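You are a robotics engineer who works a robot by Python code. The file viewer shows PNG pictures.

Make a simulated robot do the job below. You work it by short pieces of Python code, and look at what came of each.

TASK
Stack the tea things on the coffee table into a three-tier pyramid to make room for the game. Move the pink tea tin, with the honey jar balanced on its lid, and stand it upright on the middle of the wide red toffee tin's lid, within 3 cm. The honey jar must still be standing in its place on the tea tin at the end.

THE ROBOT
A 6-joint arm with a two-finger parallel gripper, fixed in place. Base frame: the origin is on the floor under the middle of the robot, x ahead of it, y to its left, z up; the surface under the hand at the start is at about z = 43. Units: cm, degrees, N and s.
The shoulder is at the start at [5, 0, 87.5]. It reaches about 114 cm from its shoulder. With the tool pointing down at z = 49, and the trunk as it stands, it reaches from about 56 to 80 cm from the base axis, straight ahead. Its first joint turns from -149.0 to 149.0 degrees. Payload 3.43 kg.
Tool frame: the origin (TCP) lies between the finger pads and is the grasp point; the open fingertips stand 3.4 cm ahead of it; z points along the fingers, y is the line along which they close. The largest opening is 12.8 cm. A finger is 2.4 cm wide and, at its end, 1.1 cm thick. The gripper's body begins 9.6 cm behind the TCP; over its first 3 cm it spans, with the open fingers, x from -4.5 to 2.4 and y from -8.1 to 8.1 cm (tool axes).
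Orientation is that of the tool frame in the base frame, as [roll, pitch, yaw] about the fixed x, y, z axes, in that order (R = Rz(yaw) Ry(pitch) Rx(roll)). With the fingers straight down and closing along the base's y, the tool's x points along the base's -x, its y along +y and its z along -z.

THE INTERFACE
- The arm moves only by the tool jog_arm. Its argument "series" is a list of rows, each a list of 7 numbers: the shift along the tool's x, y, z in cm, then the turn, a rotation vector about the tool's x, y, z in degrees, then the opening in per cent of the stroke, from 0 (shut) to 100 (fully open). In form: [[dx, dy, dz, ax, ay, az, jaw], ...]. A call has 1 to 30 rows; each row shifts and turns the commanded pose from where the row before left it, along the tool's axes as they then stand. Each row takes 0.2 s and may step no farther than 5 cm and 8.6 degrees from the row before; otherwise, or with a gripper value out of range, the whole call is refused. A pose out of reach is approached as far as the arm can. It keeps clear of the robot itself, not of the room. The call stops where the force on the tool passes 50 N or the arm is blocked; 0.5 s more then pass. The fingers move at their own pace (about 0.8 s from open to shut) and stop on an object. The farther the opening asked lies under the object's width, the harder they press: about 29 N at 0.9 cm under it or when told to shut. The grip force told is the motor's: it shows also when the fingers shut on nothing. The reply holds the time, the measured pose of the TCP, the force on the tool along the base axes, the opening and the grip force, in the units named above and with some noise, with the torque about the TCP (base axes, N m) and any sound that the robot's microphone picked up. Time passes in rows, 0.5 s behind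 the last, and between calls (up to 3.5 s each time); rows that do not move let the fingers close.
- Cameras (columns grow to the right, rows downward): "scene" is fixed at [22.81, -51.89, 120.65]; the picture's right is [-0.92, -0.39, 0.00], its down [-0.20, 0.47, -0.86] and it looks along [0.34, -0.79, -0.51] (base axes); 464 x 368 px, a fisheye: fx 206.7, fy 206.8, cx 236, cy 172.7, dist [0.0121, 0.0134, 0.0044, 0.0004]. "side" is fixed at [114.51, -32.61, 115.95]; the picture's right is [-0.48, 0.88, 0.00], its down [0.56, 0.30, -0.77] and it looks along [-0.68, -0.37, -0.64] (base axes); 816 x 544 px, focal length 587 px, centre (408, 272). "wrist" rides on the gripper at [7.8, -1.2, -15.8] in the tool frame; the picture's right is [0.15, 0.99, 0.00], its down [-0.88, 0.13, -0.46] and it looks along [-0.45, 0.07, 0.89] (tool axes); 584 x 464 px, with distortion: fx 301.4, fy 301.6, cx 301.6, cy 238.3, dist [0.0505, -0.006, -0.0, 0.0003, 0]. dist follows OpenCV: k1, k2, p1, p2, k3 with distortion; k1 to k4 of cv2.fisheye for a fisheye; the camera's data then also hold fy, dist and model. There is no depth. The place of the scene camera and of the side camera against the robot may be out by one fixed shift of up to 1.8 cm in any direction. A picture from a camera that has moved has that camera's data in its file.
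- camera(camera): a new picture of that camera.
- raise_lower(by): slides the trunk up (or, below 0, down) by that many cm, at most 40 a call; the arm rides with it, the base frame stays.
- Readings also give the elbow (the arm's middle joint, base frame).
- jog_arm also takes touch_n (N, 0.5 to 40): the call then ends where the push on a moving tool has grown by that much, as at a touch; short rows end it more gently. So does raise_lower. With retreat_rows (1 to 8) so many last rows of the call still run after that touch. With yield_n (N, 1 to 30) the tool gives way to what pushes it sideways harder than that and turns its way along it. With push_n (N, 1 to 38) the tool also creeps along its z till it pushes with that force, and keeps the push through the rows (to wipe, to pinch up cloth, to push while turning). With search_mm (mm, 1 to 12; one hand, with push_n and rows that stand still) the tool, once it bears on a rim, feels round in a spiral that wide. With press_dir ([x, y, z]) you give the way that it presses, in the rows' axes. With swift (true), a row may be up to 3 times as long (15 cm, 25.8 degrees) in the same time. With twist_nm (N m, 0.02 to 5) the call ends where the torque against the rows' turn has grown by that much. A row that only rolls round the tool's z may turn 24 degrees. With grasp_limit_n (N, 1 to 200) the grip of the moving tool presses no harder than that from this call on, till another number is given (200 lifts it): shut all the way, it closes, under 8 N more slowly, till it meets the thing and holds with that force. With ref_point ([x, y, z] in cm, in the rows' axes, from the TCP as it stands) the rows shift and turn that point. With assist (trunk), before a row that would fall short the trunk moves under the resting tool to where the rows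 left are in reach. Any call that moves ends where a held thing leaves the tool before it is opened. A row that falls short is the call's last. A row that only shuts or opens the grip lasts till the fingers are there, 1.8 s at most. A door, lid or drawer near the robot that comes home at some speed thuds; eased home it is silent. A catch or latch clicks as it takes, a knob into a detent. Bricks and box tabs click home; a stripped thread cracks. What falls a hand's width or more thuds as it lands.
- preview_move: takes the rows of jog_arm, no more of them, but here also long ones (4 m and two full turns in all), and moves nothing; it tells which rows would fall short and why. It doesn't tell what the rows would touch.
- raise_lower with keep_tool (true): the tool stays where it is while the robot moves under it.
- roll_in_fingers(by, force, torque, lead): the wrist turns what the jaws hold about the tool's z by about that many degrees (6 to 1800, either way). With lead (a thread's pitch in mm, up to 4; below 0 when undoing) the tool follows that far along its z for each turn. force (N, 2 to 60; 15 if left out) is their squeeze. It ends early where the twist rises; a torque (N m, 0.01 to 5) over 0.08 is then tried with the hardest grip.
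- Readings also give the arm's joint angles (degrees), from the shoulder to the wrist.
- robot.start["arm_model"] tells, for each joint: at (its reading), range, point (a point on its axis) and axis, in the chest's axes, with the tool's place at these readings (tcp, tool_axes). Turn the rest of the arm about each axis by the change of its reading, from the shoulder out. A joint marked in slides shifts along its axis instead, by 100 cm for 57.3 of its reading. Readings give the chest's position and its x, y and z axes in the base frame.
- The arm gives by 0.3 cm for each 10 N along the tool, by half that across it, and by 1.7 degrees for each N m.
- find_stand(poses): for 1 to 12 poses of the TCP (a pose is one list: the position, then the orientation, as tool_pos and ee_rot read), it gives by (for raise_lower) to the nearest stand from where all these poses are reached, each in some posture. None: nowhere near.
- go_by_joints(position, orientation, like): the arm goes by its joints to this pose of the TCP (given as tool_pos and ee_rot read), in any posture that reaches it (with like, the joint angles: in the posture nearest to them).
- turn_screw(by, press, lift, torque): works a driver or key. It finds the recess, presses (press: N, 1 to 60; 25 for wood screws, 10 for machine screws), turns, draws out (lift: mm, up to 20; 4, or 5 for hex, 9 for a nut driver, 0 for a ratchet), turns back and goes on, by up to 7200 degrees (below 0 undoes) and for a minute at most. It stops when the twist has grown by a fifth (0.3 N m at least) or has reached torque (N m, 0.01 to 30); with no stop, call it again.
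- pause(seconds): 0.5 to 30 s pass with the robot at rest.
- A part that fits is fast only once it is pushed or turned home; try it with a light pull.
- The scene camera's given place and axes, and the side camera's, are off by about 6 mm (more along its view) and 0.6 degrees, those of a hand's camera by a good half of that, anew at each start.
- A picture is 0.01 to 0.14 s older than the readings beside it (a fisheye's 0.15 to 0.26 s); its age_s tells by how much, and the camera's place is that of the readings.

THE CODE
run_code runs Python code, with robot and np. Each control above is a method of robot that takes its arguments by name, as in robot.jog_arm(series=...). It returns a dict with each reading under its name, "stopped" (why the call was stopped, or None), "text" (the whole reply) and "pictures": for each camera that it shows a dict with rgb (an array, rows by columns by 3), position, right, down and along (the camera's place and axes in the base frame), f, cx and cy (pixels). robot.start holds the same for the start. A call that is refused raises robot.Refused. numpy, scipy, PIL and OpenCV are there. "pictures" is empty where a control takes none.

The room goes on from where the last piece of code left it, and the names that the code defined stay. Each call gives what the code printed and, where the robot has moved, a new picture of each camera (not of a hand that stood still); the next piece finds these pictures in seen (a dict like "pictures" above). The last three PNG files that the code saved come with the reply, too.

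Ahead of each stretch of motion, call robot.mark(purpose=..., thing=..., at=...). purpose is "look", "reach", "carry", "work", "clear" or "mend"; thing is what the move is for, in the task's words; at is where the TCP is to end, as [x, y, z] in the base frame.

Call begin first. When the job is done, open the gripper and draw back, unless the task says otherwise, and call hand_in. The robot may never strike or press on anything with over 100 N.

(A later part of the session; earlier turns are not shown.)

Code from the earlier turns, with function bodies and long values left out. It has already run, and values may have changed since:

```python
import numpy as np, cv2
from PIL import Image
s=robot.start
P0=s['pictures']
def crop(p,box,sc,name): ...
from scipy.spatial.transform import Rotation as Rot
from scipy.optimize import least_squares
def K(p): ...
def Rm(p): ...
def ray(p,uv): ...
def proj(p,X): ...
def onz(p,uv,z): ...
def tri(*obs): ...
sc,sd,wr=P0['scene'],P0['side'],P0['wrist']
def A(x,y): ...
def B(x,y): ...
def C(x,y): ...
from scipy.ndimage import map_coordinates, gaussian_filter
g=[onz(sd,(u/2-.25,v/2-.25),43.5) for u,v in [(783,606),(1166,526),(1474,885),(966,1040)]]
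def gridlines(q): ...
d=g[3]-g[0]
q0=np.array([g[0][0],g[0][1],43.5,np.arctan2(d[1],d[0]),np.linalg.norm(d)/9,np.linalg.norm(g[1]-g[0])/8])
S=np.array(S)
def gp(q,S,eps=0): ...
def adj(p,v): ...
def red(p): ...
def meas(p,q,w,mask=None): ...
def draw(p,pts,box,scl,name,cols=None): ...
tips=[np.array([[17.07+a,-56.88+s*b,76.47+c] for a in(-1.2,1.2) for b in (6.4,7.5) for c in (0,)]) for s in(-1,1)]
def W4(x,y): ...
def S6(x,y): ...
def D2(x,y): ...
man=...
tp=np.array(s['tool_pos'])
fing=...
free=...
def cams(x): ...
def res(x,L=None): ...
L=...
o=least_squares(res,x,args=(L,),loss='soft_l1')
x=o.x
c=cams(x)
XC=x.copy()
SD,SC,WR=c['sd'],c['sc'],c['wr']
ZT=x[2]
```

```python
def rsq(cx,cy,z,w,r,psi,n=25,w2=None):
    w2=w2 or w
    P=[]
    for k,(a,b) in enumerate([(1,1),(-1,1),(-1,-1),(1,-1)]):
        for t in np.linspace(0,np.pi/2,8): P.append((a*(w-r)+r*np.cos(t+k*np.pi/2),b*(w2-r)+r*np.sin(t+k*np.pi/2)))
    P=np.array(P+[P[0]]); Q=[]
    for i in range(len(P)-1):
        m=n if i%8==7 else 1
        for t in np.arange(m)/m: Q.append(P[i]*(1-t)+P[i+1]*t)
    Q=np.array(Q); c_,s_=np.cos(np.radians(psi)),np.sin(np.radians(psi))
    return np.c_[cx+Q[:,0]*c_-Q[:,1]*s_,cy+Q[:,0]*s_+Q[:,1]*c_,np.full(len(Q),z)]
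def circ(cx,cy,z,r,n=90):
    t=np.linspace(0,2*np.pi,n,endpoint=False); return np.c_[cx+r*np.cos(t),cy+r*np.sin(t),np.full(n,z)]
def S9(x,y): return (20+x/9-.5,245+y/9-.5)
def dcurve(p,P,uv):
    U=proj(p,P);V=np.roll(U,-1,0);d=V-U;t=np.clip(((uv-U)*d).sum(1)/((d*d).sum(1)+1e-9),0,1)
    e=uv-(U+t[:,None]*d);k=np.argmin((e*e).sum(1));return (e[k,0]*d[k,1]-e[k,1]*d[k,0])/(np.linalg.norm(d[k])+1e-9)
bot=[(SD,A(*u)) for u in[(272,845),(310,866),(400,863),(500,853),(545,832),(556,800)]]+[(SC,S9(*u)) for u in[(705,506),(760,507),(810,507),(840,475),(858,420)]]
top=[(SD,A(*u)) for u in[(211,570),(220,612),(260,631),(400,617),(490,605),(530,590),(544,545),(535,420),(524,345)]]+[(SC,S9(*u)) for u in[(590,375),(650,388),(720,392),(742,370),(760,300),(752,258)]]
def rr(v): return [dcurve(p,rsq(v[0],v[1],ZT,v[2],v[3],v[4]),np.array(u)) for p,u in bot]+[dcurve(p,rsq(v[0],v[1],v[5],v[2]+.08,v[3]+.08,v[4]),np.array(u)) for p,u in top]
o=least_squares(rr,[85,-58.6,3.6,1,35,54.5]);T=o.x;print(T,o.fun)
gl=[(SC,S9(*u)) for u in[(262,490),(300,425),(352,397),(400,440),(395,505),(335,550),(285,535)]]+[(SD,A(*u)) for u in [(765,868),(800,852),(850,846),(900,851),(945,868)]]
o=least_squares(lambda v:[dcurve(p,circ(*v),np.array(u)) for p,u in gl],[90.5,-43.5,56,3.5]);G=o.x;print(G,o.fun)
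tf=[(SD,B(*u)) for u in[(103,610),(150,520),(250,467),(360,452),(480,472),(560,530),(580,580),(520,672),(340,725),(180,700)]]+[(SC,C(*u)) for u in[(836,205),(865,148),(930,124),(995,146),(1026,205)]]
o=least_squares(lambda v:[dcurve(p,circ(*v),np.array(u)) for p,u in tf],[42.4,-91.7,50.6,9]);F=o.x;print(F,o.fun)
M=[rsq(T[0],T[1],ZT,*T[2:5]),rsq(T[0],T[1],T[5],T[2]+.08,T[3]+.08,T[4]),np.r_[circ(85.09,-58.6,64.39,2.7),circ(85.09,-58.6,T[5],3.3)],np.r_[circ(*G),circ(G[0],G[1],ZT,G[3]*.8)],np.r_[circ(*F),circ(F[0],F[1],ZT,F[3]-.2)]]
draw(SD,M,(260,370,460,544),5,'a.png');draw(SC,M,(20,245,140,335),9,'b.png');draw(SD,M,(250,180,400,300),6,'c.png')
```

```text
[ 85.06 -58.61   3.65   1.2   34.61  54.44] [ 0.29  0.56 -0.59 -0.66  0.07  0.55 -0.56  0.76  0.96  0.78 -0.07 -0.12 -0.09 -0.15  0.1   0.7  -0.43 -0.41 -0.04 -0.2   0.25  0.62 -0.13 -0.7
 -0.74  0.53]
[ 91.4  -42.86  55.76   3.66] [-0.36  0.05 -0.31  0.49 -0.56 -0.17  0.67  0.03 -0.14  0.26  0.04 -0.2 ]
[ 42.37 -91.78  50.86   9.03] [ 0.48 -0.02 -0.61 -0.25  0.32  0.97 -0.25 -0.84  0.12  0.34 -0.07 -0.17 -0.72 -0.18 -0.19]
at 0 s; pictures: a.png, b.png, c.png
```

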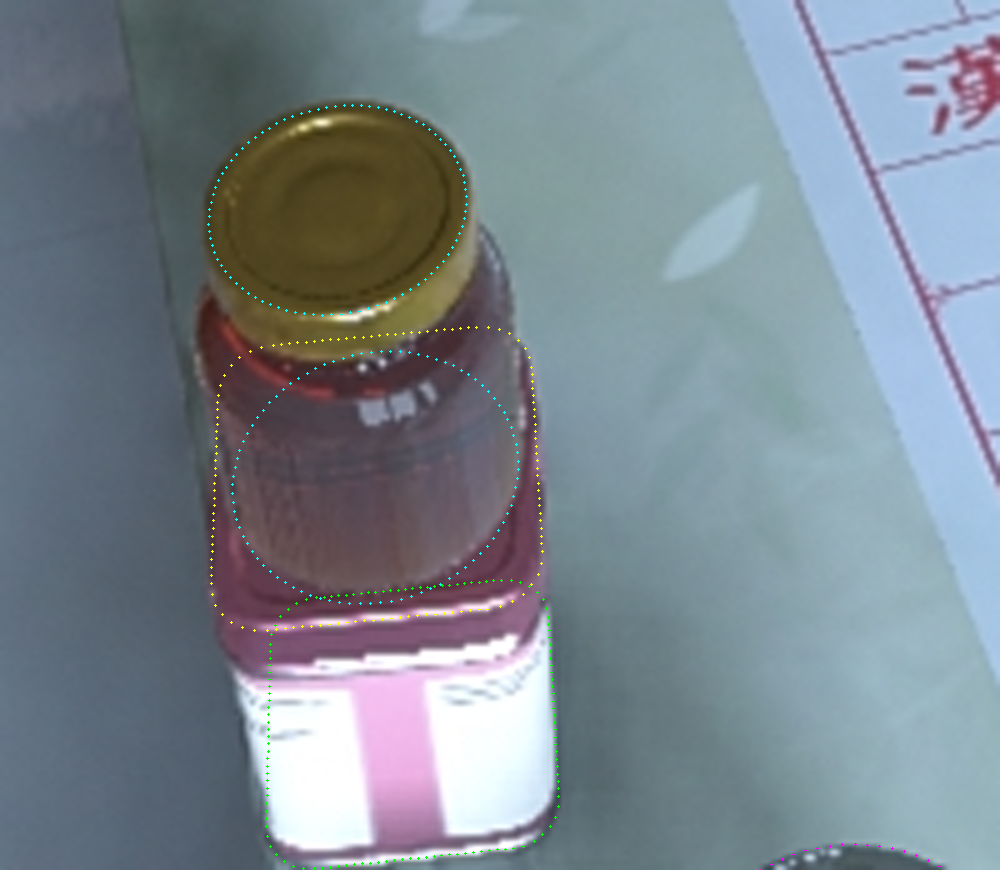

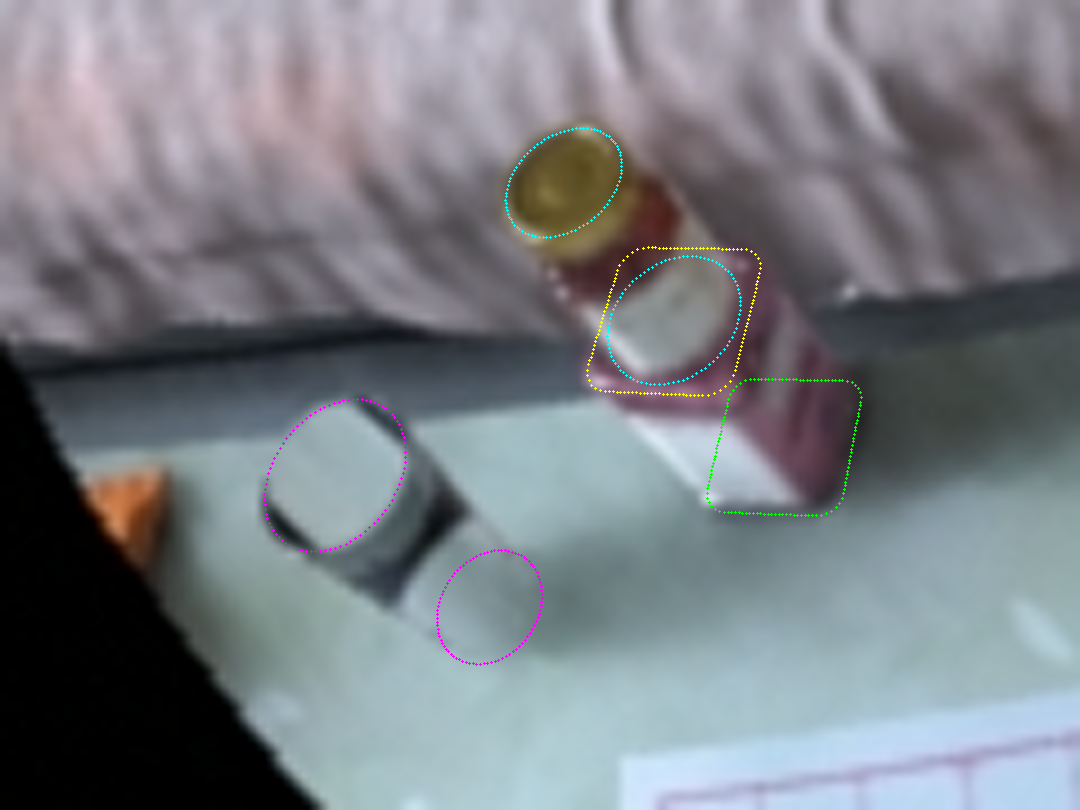

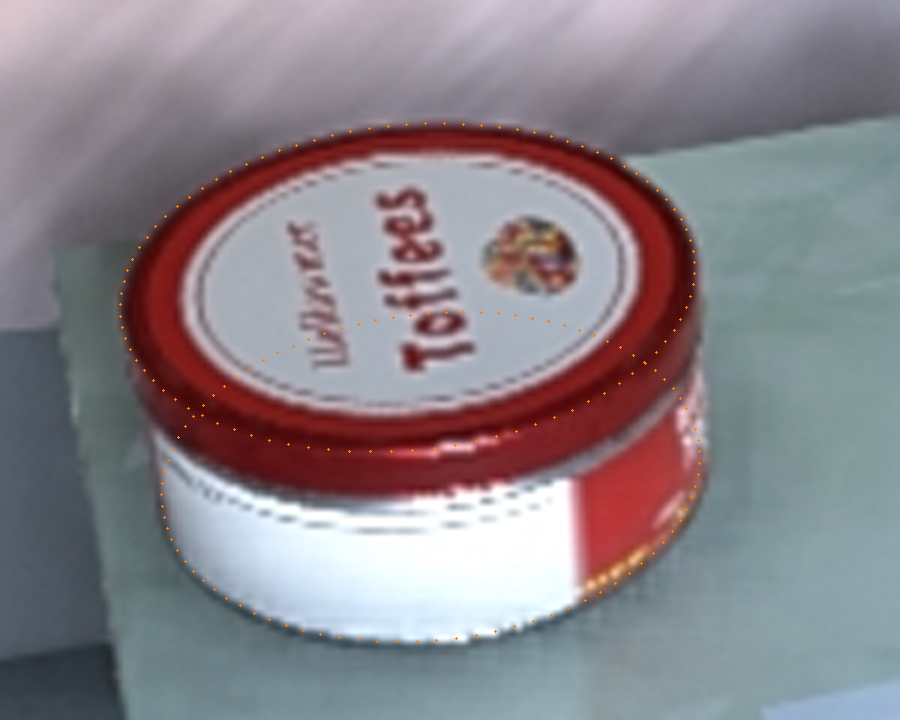

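```python
am=s['arm_model']; q_at=np.array(am['at']); CH=np.array(s['chest position'])
def fk(q,ch=CH):
    R=np.array(am['tool_axes']).T.copy(); p=np.array(am['tcp'],float)
    for i in range(6,-1,-1):
        ax=np.array(am['axis'][i],float)
        if not ax.any(): continue
        ax/=np.linalg.norm(ax); dq=q[i]-q_at[i]
        if am['slides'][i]: p=p+ax*dq*100/57.3
        else:
            Q=Rot.from_rotvec(ax*np.radians(dq)).as_matrix(); o_=np.array(am['point'][i]); p=o_+Q@(p-o_); R=Q@R
    return p+ch,Rot.from_matrix(R)
IDX=[0,1,3,4,5,6]
def ik(p,R,q0,ch=CH):
    def f(v):
        q=np.zeros(7);q[IDX]=v;a,b=fk(q,ch); return np.r_[a-p,np.degrees((b*R.inv()).as_rotvec())]
    o=least_squares(f,np.array(q0,float)[IDX]); q=np.zeros(7);q[IDX]=o.x; return q
def Rt(az,pt):
    a,b=np.radians([az,pt]); z=np.array([np.cos(a)*np.cos(b),np.sin(a)*np.cos(b),-np.sin(b)]); x=np.array([np.cos(a)*np.sin(b),np.sin(a)*np.sin(b),np.cos(b)])
    return Rot.from_matrix(np.c_[x,np.cross(z,x),z])
def pose(r): return np.array(r['tool_pos']),Rot.from_euler('xyz',r['ee_rot'],degrees=True)
def rows(p0,R0,path,jaw):
    out=[];jaw=np.broadcast_to(jaw,len(path))
    for (p,R),j in zip(path,jaw):
        out.append([*map(float,R0.inv().apply(p-p0)),*map(float,np.degrees((R0.inv()*R).as_rotvec())),float(j)]);p0,R0=p,R
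    return out
def mj(t): t=np.clip(t,0,1); return 10*t**3-15*t**4+6*t**5
def ss(t): t=np.clip(t,0,1); return 3*t**2-2*t**3
AZ=-55.4;PT=20
Rg=Rt(AZ,PT); pg=np.array([85.06,-58.61,49.7]); zt=Rg.as_matrix()[:,2]
ppre=pg-14*zt
qg=ik(pg,Rg,[31,70,0,18,-90,-22,-90]);qpre=ik(ppre,Rg,qg);print(qg,qpre,ppre)
for az in(-75,-80,-83,-90): print(az,ik(np.array([42.37,-91.78,57.3]),Rt(az,PT),[64,75,0,16,-90,-22,-90]))
p0,R0=pose(s)
N=24
path=[fk(q_at+(qpre-q_at)*ss((k+1)/N)) for k in range(N)]
for p,R in path[::2]: print(p,R.as_matrix()[:,2])
rw=rows(p0,R0,path,np.linspace(100,82,N))
a=np.array(rw);print(np.linalg.norm(a[:,:3],axis=1).max(),np.linalg.norm(a[:,3:6],axis=1).max())
print(robot.preview_move(series=rw))
# widths of the hand from the wrist picture
Rw=R0.as_matrix()
for nm,uv in dict(barL=(65,288),barR=(542,339),railL=(14,304),railR=(573,366),barL2=(8,345),teal=(25,353)).items():
    print(nm,[ (Rw.T@(onz(WR,uv,79.87+d)-p0)).round(1) for d in(9.6,11,12)])
print('box',onz(SD,(590,501),47),onz(SD,(713,460),47),onz(SD,(776,543),47),onz(SD,(616,543),47))
```

```text
[ 30.64  69.37   0.    17.87 -87.19 -23.2  -84.09] [ 25.86  69.66   0.    10.62 -85.51 -27.68 -84.09] [ 77.59 -47.78  54.49]
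-75 [  65.68   74.12    0.     15.67  -63.72   -9.77 -113.39]
-80 [  64.2    74.2     0.     15.92  -72.04  -15.59 -103.07]
-83 [ 63.35  74.28   0.    16.12 -74.21 -19.17 -99.69]
-90 [ 61.45  74.5    0.    16.76 -76.36 -27.52 -94.75]
[ 17.06 -56.96  79.71] [-0.01 -0.01 -1.  ]
[ 18.06 -58.23  78.44] [-0.05 -0.05 -1.  ]
[ 20.06 -60.42  76.32] [-0.13 -0.13 -0.98]
[ 23.26 -63.13  73.83] [-0.22 -0.25 -0.94]
[ 28.03 -65.81  71.41] [-0.29 -0.41 -0.87]
[ 34.7  -67.71  69.22] [-0.3  -0.59 -0.75]
[ 43.18 -67.99  67.14] [-0.22 -0.75 -0.62]
[ 52.68 -66.02  64.82] [-0.06 -0.86 -0.5 ]
[ 61.89 -61.88  62.08] [ 0.14 -0.9  -0.41]
[ 69.49 -56.48  59.08] [ 0.32 -0.88 -0.36]
[ 74.67 -51.39  56.38] [ 0.45 -0.82 -0.35]
[ 77.26 -48.22  54.72] [ 0.52 -0.78 -0.34]
5.2471238733538295 9.18249287797529
{'stopped': None, 'text': 'every row is in reach', 'every row is in reach': '', 'pictures': {}}
barL [array([ 2.3, -6.4, -9.6]), array([  3.5,  -5.2, -11. ]), array([  4.4,  -4.4, -12. ])]
barR [array([ 2.4,  6.3, -9.6]), array([  3.6,   4.7, -11. ]), array([  4.5,   3.5, -12. ])]
railL [array([ 1.6, -7.7, -9.6]), array([  3. ,  -6.3, -11. ]), array([  4. ,  -5.2, -12. ])]
railR [array([ 1.6,  7.6, -9.6]), array([  3. ,   5.7, -11. ]), array([  3.9,   4.3, -12. ])]
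barL2 [array([ 0.1, -8.3, -9.6]), array([  1.8,  -6.7, -11. ]), array([  3. ,  -5.6, -12. ])]
teal [array([-0.1, -7.9, -9.6]), array([  1.6,  -6.4, -11. ]), array([  2.9,  -5.3, -12. ])]
box [ 70.6  -31.16  47.  ] [ 57.18 -18.54  47.  ] [ 65.41 -10.69  47.  ] [ 74.35 -27.09  47.  ]
at 0 s; pictures: scene, wrist, side
```

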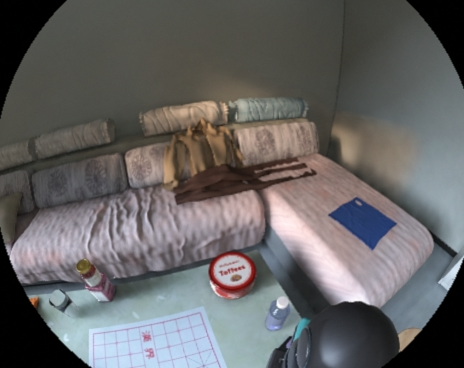

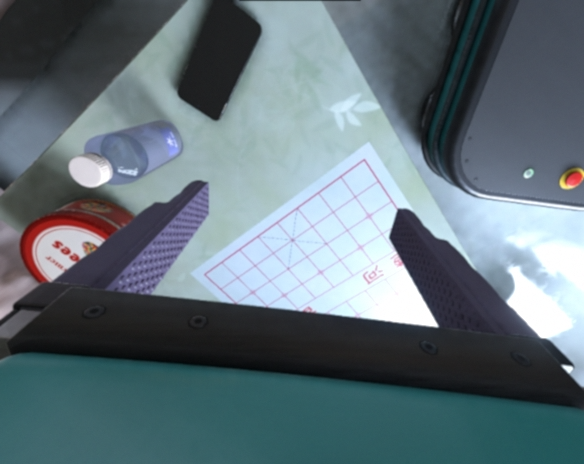

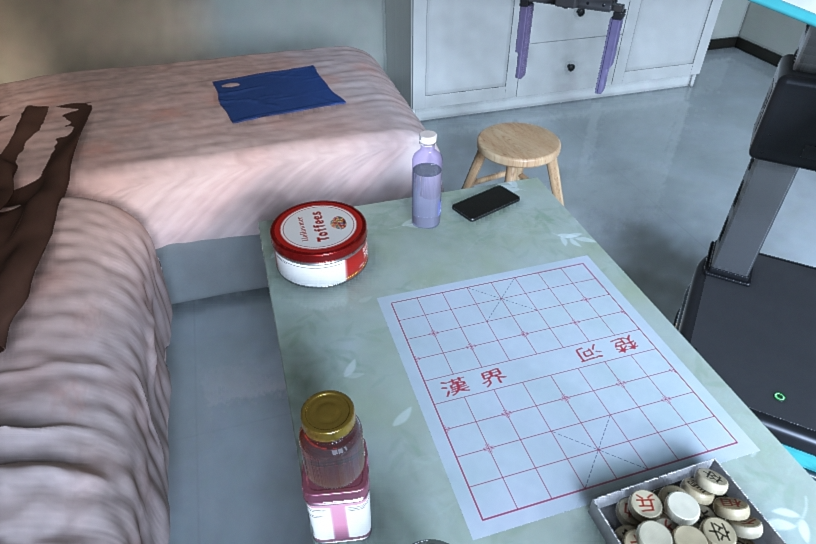

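```python
N=28
path=[fk(q_at+(qpre-q_at)*ss((k+1)/N)) for k in range(N)]
path[-1]=(ppre,Rg)
jaw=100-18*ss(np.arange(1,N+1)/14)
jaw=np.array([100]*4+[97,94,91,88,85,82]+[82]*18)
def handpts(op):
    P=[[a,sg*(op/2+b),c] for a in(-1.2,1.2) for sg in(-1,1) for b in(0,1.8) for c in np.linspace(-9.6,3.4,8)]
    P+=[[a,b,c] for a in(-4.5,-1,2.4) for b in np.linspace(-8.1,8.1,7) for c in(-9.6,-12.6)]
    P+=[[a,b,c] for a in(-6,0,10) for b in np.linspace(-8.1,8.1,7) for c in(-15,-19)]
    return np.array(P)
obs=dict(tin=(85.06,-58.61,4.7,64.5),glass=(91.4,-42.9,3.7,55.8),bottle=(21.1,-79.5,3.2,63.6),toffee=(42.4,-91.8,9.1,50.9))
def clear(path,jaw,names=obs):
    out={}
    for n in names:
        cx,cy,r,zt_=obs[n];m=99
        for (p,R),j in zip(path,np.broadcast_to(jaw,len(path))):
            P=R.apply(handpts(j*.128))+p; m=min(m,np.hypot(np.maximum(np.hypot(P[:,0]-cx,P[:,1]-cy)-r,0),np.maximum(P[:,2]-zt_,0)).min())
        out[n]=round(float(m),1)
    return out
cl=clear(path,jaw);print(cl)
rw=rows(p0,R0,path,jaw);a=np.array(rw);print(np.linalg.norm(a[:,:3],axis=1).max(),np.linalg.norm(a[:,3:6],axis=1).max())
if min(cl.values())>3:
    robot.mark(purpose='reach',thing='pink tea tin',at=[float(v) for v in ppre])
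    r=robot.jog_arm(series=rw);print(r['text'])
```

```text
{'tin': 1.8, 'glass': 3.4, 'bottle': 9.5, 'toffee': 18.4}
4.5107674458938485 7.878242570374499
at 0 s; pictures: none, as the robot has not moved
```

```python
ppre=pg-16*zt; qpre=ik(ppre,Rg,qg)
path=[]
for k in range(N):
    u=ss((k+1)/N); q=q_at+(qpre-q_at)*u; q[3]=q_at[3]+(qpre[3]-q_at[3])*ss(((k+1)/N-.55)/.45); path.append(fk(q))
path[-1]=(ppre,Rg)
cl=clear(path,jaw);print(cl)
rw=rows(p0,R0,path,jaw);a=np.array(rw);print(np.linalg.norm(a[:,:3],axis=1).max(),np.linalg.norm(a[:,3:6],axis=1).max())
pv=robot.preview_move(series=rw);print(pv['text'])
if min(cl.values())>3 and 'every row' in pv['text']:
    robot.mark(purpose='reach',thing='pink tea tin',at=[float(v) for v in ppre])
    r=robot.jog_arm(series=rw);print(r['text']);print(ppre,Rg.as_euler('xyz',degrees=True),qpre)
```

```text
{'tin': 5.3, 'glass': 3.7, 'bottle': 10.3, 'toffee': 21.0}
4.458441106893807 7.872450769089481
every row is in reach
time_s: 6.0
tool_pos: [76.67, -46.13, 55.38]
ee_rot: [179.5, -69.9, -55.2]
wrist_force: [0.0, -0.6, -0.9]
torque: [-0.01, 0.02, 0.02]
opening: 10.49
grasp_force: 0.0
joint angles: [24.9, 69.7, 0.0, 9.6, -85.2, -28.8, -84.1]
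elbow: [54.89, -23.24, 67.12]
joints allow a turn about the tool's z of: [250.0, -90.0]
trunk travel left (down, up): [-35.0, 36.0]
chest position: [-0.04, 0.09, 87.42]
chest axes: [[1.0, 0.0002, 0.0], [-0.0002, 1.0, 0.0], [0.0, 0.0, 1.0]]
[ 76.52 -46.23  55.17] [180.  -70.  -55.4] [ 25.04  69.72   0.     9.61 -85.23 -28.45 -84.09]
at 6 s; pictures: scene, wrist, side
```

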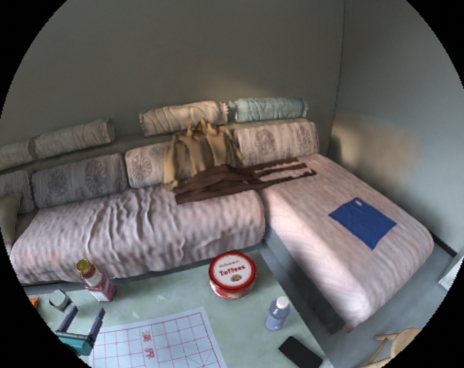

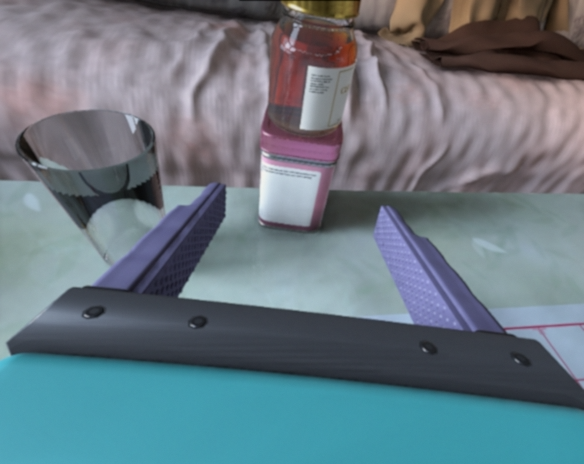

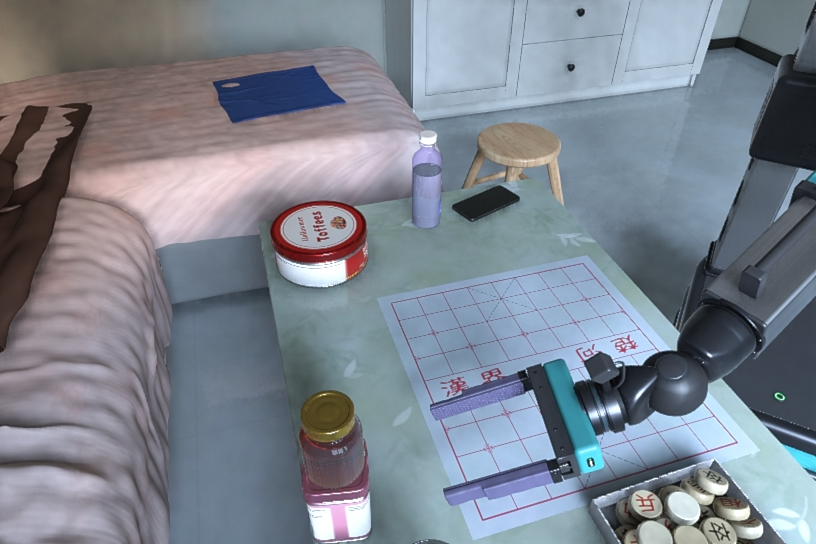

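```python
def wcam(p,Rtool):
    # carry the start's correction of the wrist camera along with the tool
    Q=(Rtool*R0.inv()); return adj(p,np.r_[Q.apply(XC[18:21]),Q.apply(XC[21:24])])
r1=robot.pause(seconds=0.5) if False else r
cw=robot.camera(camera='wrist'); print(cw['text'])
p1,R1=pose(cw) if 'tool_pos' in cw else pose(r)
W1=wcam(cw['pictures']['wrist'],R1)
print(W1['position'],seen['wrist']['position'])
M=[rsq(T[0],T[1],ZT,*T[2:5]),rsq(T[0],T[1],T[5],T[2]+.08,T[3]+.08,T[4]),np.r_[circ(85.09,-58.6,64.39,2.7),circ(85.09,-58.6,T[5],3.3)],np.r_[circ(*G),circ(G[0],G[1],ZT,G[3]*.7)],np.array([p1+R1.apply([a,b*5.25,3.4]) for a in(-1.2,1.2) for b in(-1,1)])]
draw(W1,M,(200,0,410,250),5,'a.png')
draw(W1,M,(0,80,240,290),4,'b.png')
SD1=dict(SD);SD1['rgb']=seen['side']['rgb']
draw(SD1,[R1.apply(handpts(10.5))+p1],(410,310,720,544),4,'c.png')
```

```text
taken
[ 70.45 -35.37  67.85] [ 70.45 -35.42  67.85]
at 6 s; pictures: a.png, b.png, c.png
```

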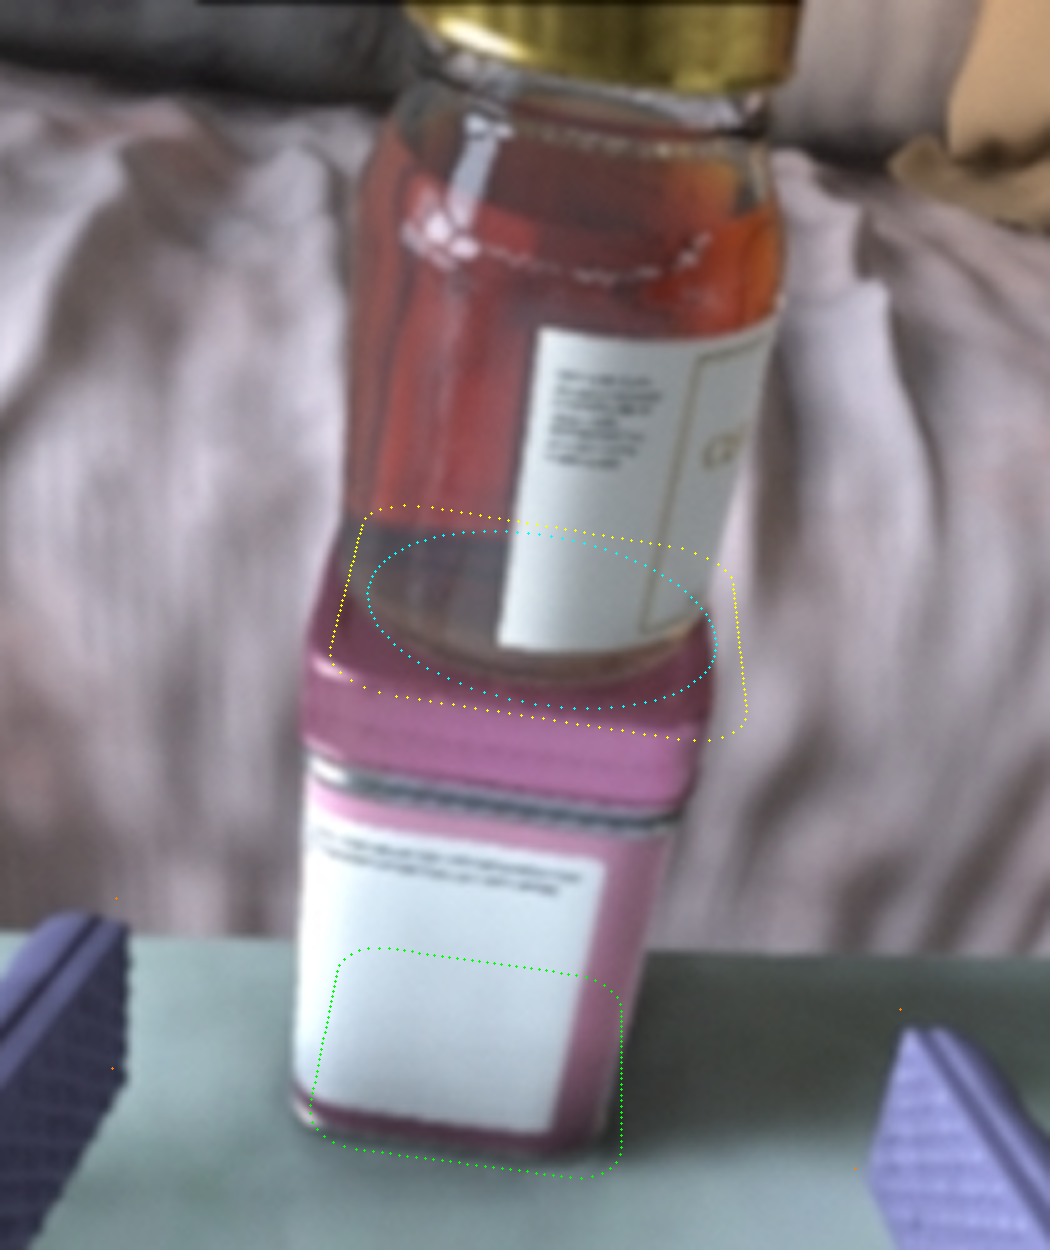

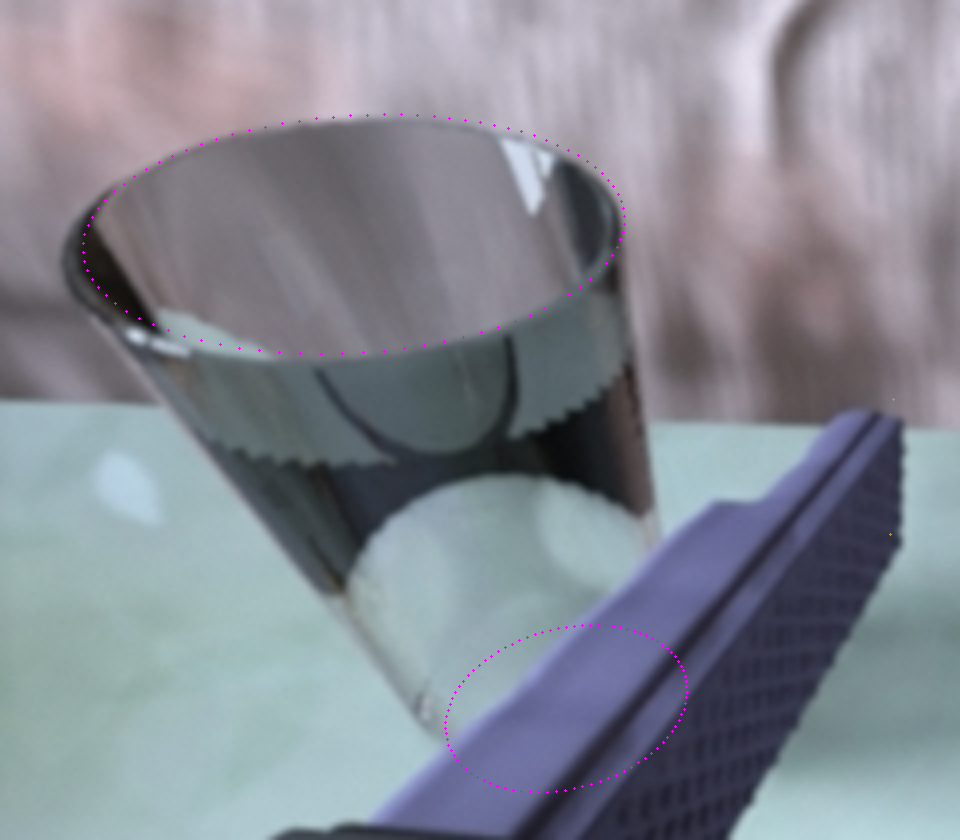

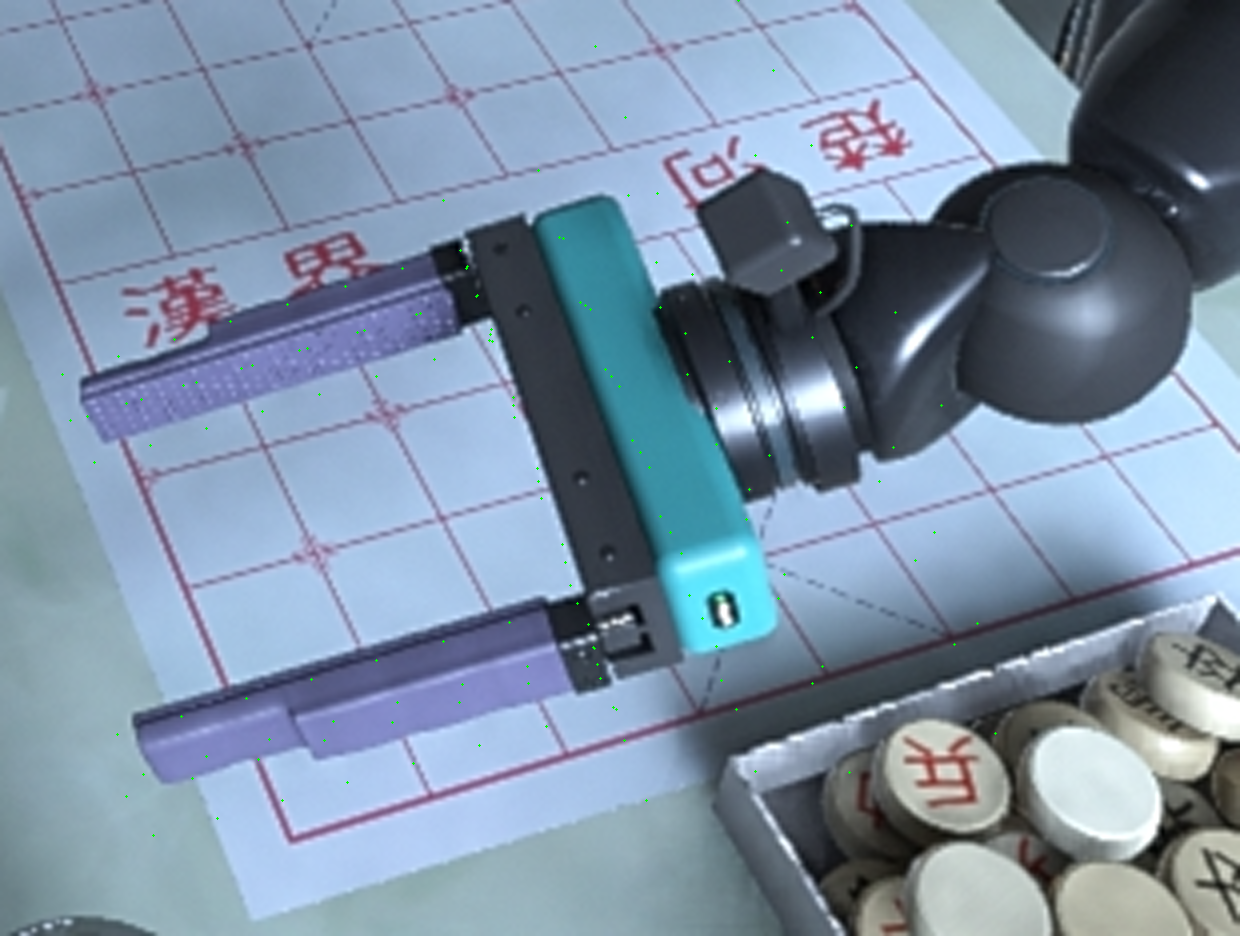

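```python
def tocam(pT,RT,rgb):
    c=dict(WR);Q=RT*R0.inv();c['position']=pT+Q.apply(WR['position']-p0)
    for k in('right','down','along'): c[k]=Q.apply(WR[k])
    c['rgb']=rgb;return c
# mean of several standing readings of the camera's place
ps=[robot.camera(camera='wrist')['pictures']['wrist'] for _ in range(6)]
for p in ps: print(p['position'],np.round(p['along'],4),np.round(p['right'],4))
img=np.mean([p['rgb'] for p in ps],0).astype(np.uint8)
p1,R1=pose(r)
W1=tocam(p1,R1,img); print(W1['position'],W1['along'].tolist())
def W5(x,y): return (200+x/5-.5,y/5-.5)
tipm=np.array([p1+R1.apply([a,b*5.25,3.4]) for a in(1.2,-1.2) for b in(-1,1)])
print(proj(W1,tipm),[W5(128,922),W5(910,1030),W5(128,1080),W5(870,1175)])
draw(W1,[tipm],(200,100,410,250),6,'a.png')
```

```text
[ 70.45 -35.42  67.85] [ 0.33 -0.6  -0.73] [-0.79 -0.6   0.14]
[ 70.45 -35.42  67.85] [ 0.33 -0.6  -0.73] [-0.79 -0.6   0.14]
[ 70.45 -35.42  67.85] [ 0.33 -0.6  -0.73] [-0.79 -0.6   0.14]
[ 70.45 -35.42  67.85] [ 0.33 -0.6  -0.73] [-0.79 -0.6   0.14]
[ 70.45 -35.42  67.85] [ 0.33 -0.6  -0.73] [-0.79 -0.6   0.14]
[ 70.45 -35.42  67.85] [ 0.33 -0.6  -0.73] [-0.79 -0.6   0.14]
[ 70.7  -35.3   68.21] [0.3283282381371611, -0.598062905422545, -0.7311241749520337]
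[[226.05 184.2 ]
 [380.96 205.64]
 [225.13 217.41]
 [372.12 236.71]] [(225.1, 183.9), (381.5, 205.5), (225.1, 215.5), (373.5, 234.5)]
at 6 s; pictures: a.png
```

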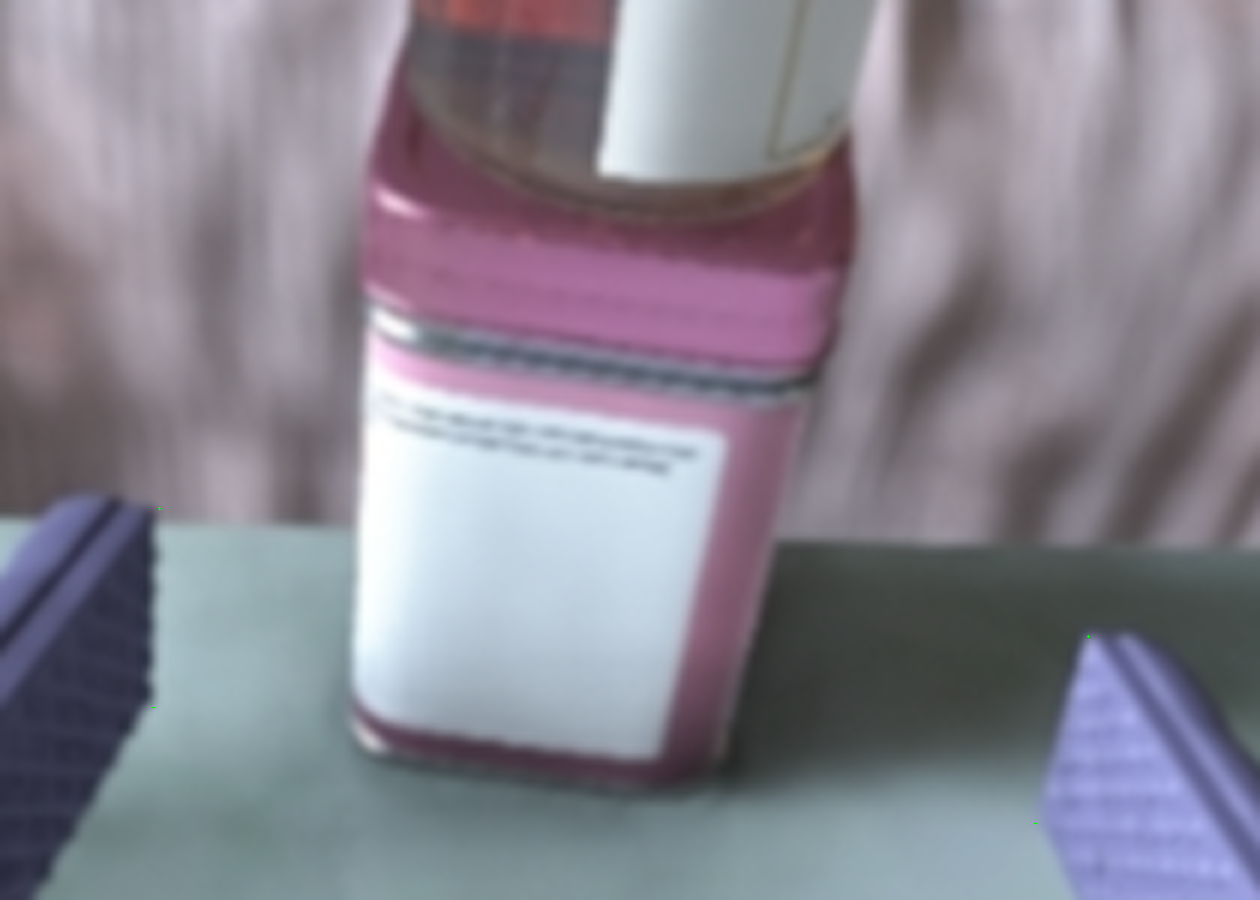

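```python
def tool_from_cam(p):
    Q=Rot.from_matrix(Rm(p).T@Rm(wr)); return np.array(p['position'])-Q.apply(np.array(wr['position'])-p0),Q*R0
pc,Rc=tool_from_cam(ps[0]);print(pc,Rc.as_euler('xyz',degrees=True), np.degrees((Rg.inv()*Rc).as_rotvec()))
W1=tocam(pc,Rc,img)
def W6(x,y): return (200+x/6-.5,100+y/6-.5)
wb=[W6(*u) for u in[(350,725),(380,757),(500,772),(640,787),(700,783),(727,755)]]
wt=[W6(*u) for u in[(368,170),(380,100),(400,50),(400,208),(520,235),(700,260),(810,272),(856,230),(855,160)]]
wl=[W6(*u) for u in[(362,285),(400,313),(520,338),(700,362),(790,368),(832,345)]]
sl=[A(*u) for u in[(222,650),(260,675),(400,670),(500,660),(540,635)]]
def rr2(v):
    sh=np.array([v[8],v[9],v[10]])
    b=rsq(v[0],v[1],ZT+v[11],v[2],v[3],v[4]);t=rsq(v[0],v[1],v[5],v[6],v[3]+.08,v[4]);l=rsq(v[0],v[1],v[7],v[6],v[3]+.08,v[4])
    e=[dcurve(p,b+sh,np.array(u)) for p,u in bot]+[dcurve(p,t+sh,np.array(u)) for p,u in top]+[dcurve(SD,l+sh,np.array(u)) for u in sl]
    e+=[dcurve(W1,b,np.array(u)) for u in wb]+[dcurve(W1,t,np.array(u)) for u in wt]+[dcurve(W1,l,np.array(u)) for u in wl]
    return np.r_[e,sh/.5,v[11]/.4]
o=least_squares(rr2,[85.4,-58.5,3.6,1.1,34.6,54.4,3.7,52.8,0,0,0,0]);T2=o.x;print(T2);print(o.fun);print(.5*np.sqrt(np.diag(np.linalg.inv(o.jac.T@o.jac))))
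v=T2
M=[rsq(v[0],v[1],ZT+v[11],v[2],v[3],v[4]),rsq(v[0],v[1],v[5],v[6],v[3]+.08,v[4]),rsq(v[0],v[1],v[7],v[6],v[3]+.08,v[4]),circ(v[0],v[1],v[5],3.2)]
draw(W1,M,(200,0,410,250),5,'a.png')
def G4(x,y): return (x/4-.5,80+y/4-.5)
gw=[G4(*u) for u in[(62,262),(110,190),(250,130),(400,117),(540,142),(622,225),(580,295),(420,352),(250,365),(120,333)]]
o=least_squares(lambda v:[dcurve(p,circ(*v)+T2[8:11],np.array(u)) for p,u in gl]+[dcurve(W1,circ(*v),np.array(u)) for u in gw],G);G2=o.x;print(G2)
lat=np.array([np.cos(np.radians(v[4])),np.sin(np.radians(v[4]))]);print('glass side gap',(G2[:2]-v[:2])@lat-G2[3])
```

```text
[ 76.47 -46.22  55.05] [179.41 -70.08 -54.91] [-0.14  0.08 -0.17]
[ 85.7  -58.63   3.65   1.22  34.35  54.41   3.73  52.67  -0.59   0.08  -0.01   0.09]
[ 0.38  0.68 -0.39 -0.37  0.22  0.57 -0.45  0.7   0.92  0.53 -0.28 -0.15  0.27  0.56  0.93  1.59  0.2  -0.35  0.14 -0.5   0.36  0.71 -0.1  -0.79
 -0.8   0.4  -0.54 -0.2  -1.36 -1.38 -1.27 -0.16 -0.98 -0.24  0.41  0.33 -1.04  0.62 -0.34  0.49 -0.41 -0.76 -0.25 -0.08  0.62 -0.06 -0.14  0.4
  0.07  0.62  0.99  0.15 -1.19  0.15 -0.03  0.24]
[0.06 0.09 0.03 0.07 0.41 0.06 0.02 0.07 0.07 0.08 0.1  0.1 ]
[ 92.   -42.9   55.37   3.87]
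glass side gap 10.211836259390502
at 6 s; pictures: a.png
```

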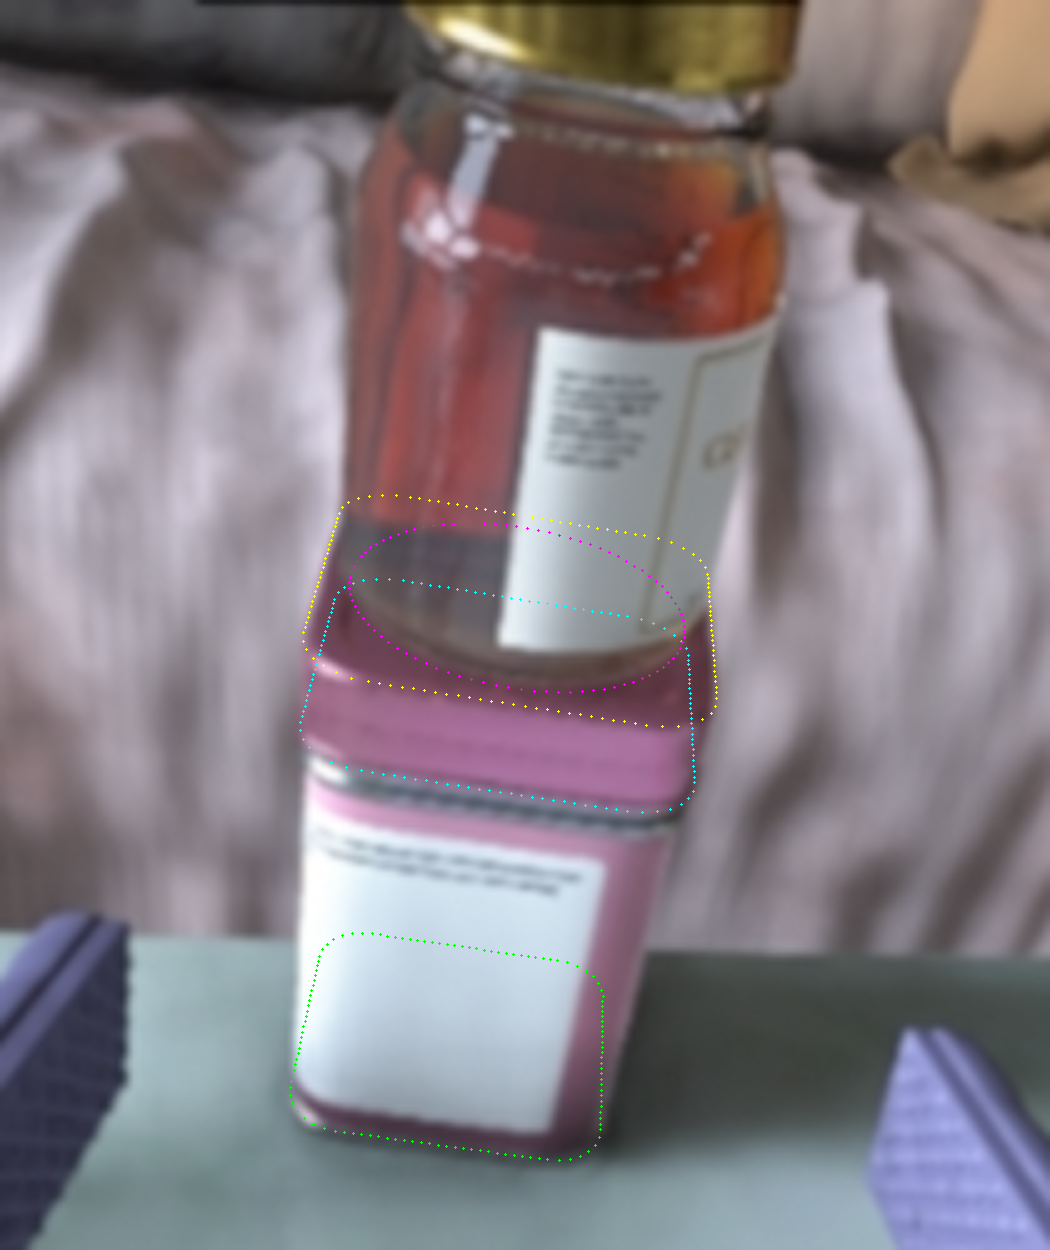

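```python
AZ=-55.55; Rg2=Rt(AZ,PT)
pg=np.array([85.7,-58.63,49.6])+(ppre-pc)*0.5
def slerp(Ra,Rb,u): return Ra*Rot.from_rotvec((Ra.inv()*Rb).as_rotvec()*u)
N=14;path=[]
d=pg-ppre; dl=d-zt*(d@zt)
for k in range(1,N+1):
    u=ss(k/N); w=ss(u*2); path.append((ppre+zt*(d@zt)*u+dl*w,slerp(Rg,Rg2,w)))
rw=rows(ppre,Rg,path,82)
robot.mark(purpose='reach',thing='pink tea tin',at=[float(v) for v in pg])
r=robot.jog_arm(series=rw);print(r['text'],pg)
CP,CR=pg.copy(),Rg2
```

```text
time_s: 9.1
tool_pos: [85.59, -58.5, 49.68]
ee_rot: [179.6, -70.1, -55.3]
wrist_force: [0.4, -0.5, 0.1]
torque: [0.01, -0.05, 0.01]
opening: 10.49
grasp_force: 0.0
joint angles: [30.4, 69.4, 0.0, 18.1, -86.9, -23.7, -84.3]
elbow: [64.17, -35.02, 61.54]
joints allow a turn about the tool's z of: [250.0, -90.0]
trunk travel left (down, up): [-35.0, 36.0]
chest position: [-0.04, 0.09, 87.42]
chest axes: [[1.0, 0.0001, 0.0001], [-0.0001, 1.0, 0.0], [-0.0001, 0.0, 1.0]] [ 85.73 -58.64  49.66]
at 9 s; pictures: scene, wrist, side
```

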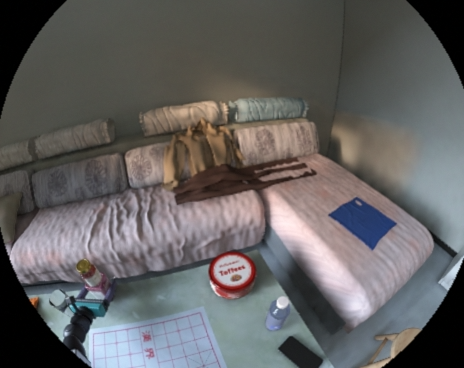

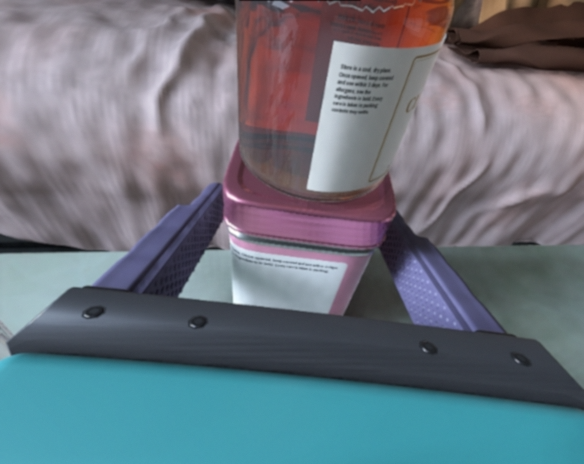

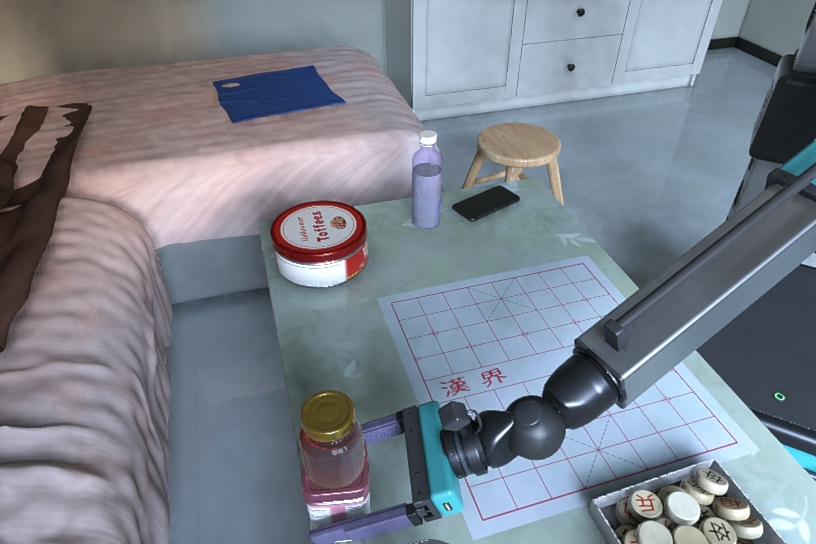

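```python
pc2,Rc2=tool_from_cam(seen['wrist']);print(pc2,np.degrees((CR.inv()*Rc2).as_rotvec()))
W2=tocam(pc2,Rc2,seen['wrist']['rgb'])
draw(W2,M,(190,110,430,330),5,'a.png')
print('tin in tool frame',Rc2.inv().apply(np.array([T2[0],T2[1],pc2[2]])-pc2))
crop(seen['side'],(280,380,500,544),5,'b.png')
```

```text
[ 85.38 -58.67  49.61] [-0.15 -0.01 -0.2 ]
tin in tool frame [ 0.05 -0.28  0.14]
at 9 s; pictures: a.png, b.png
```

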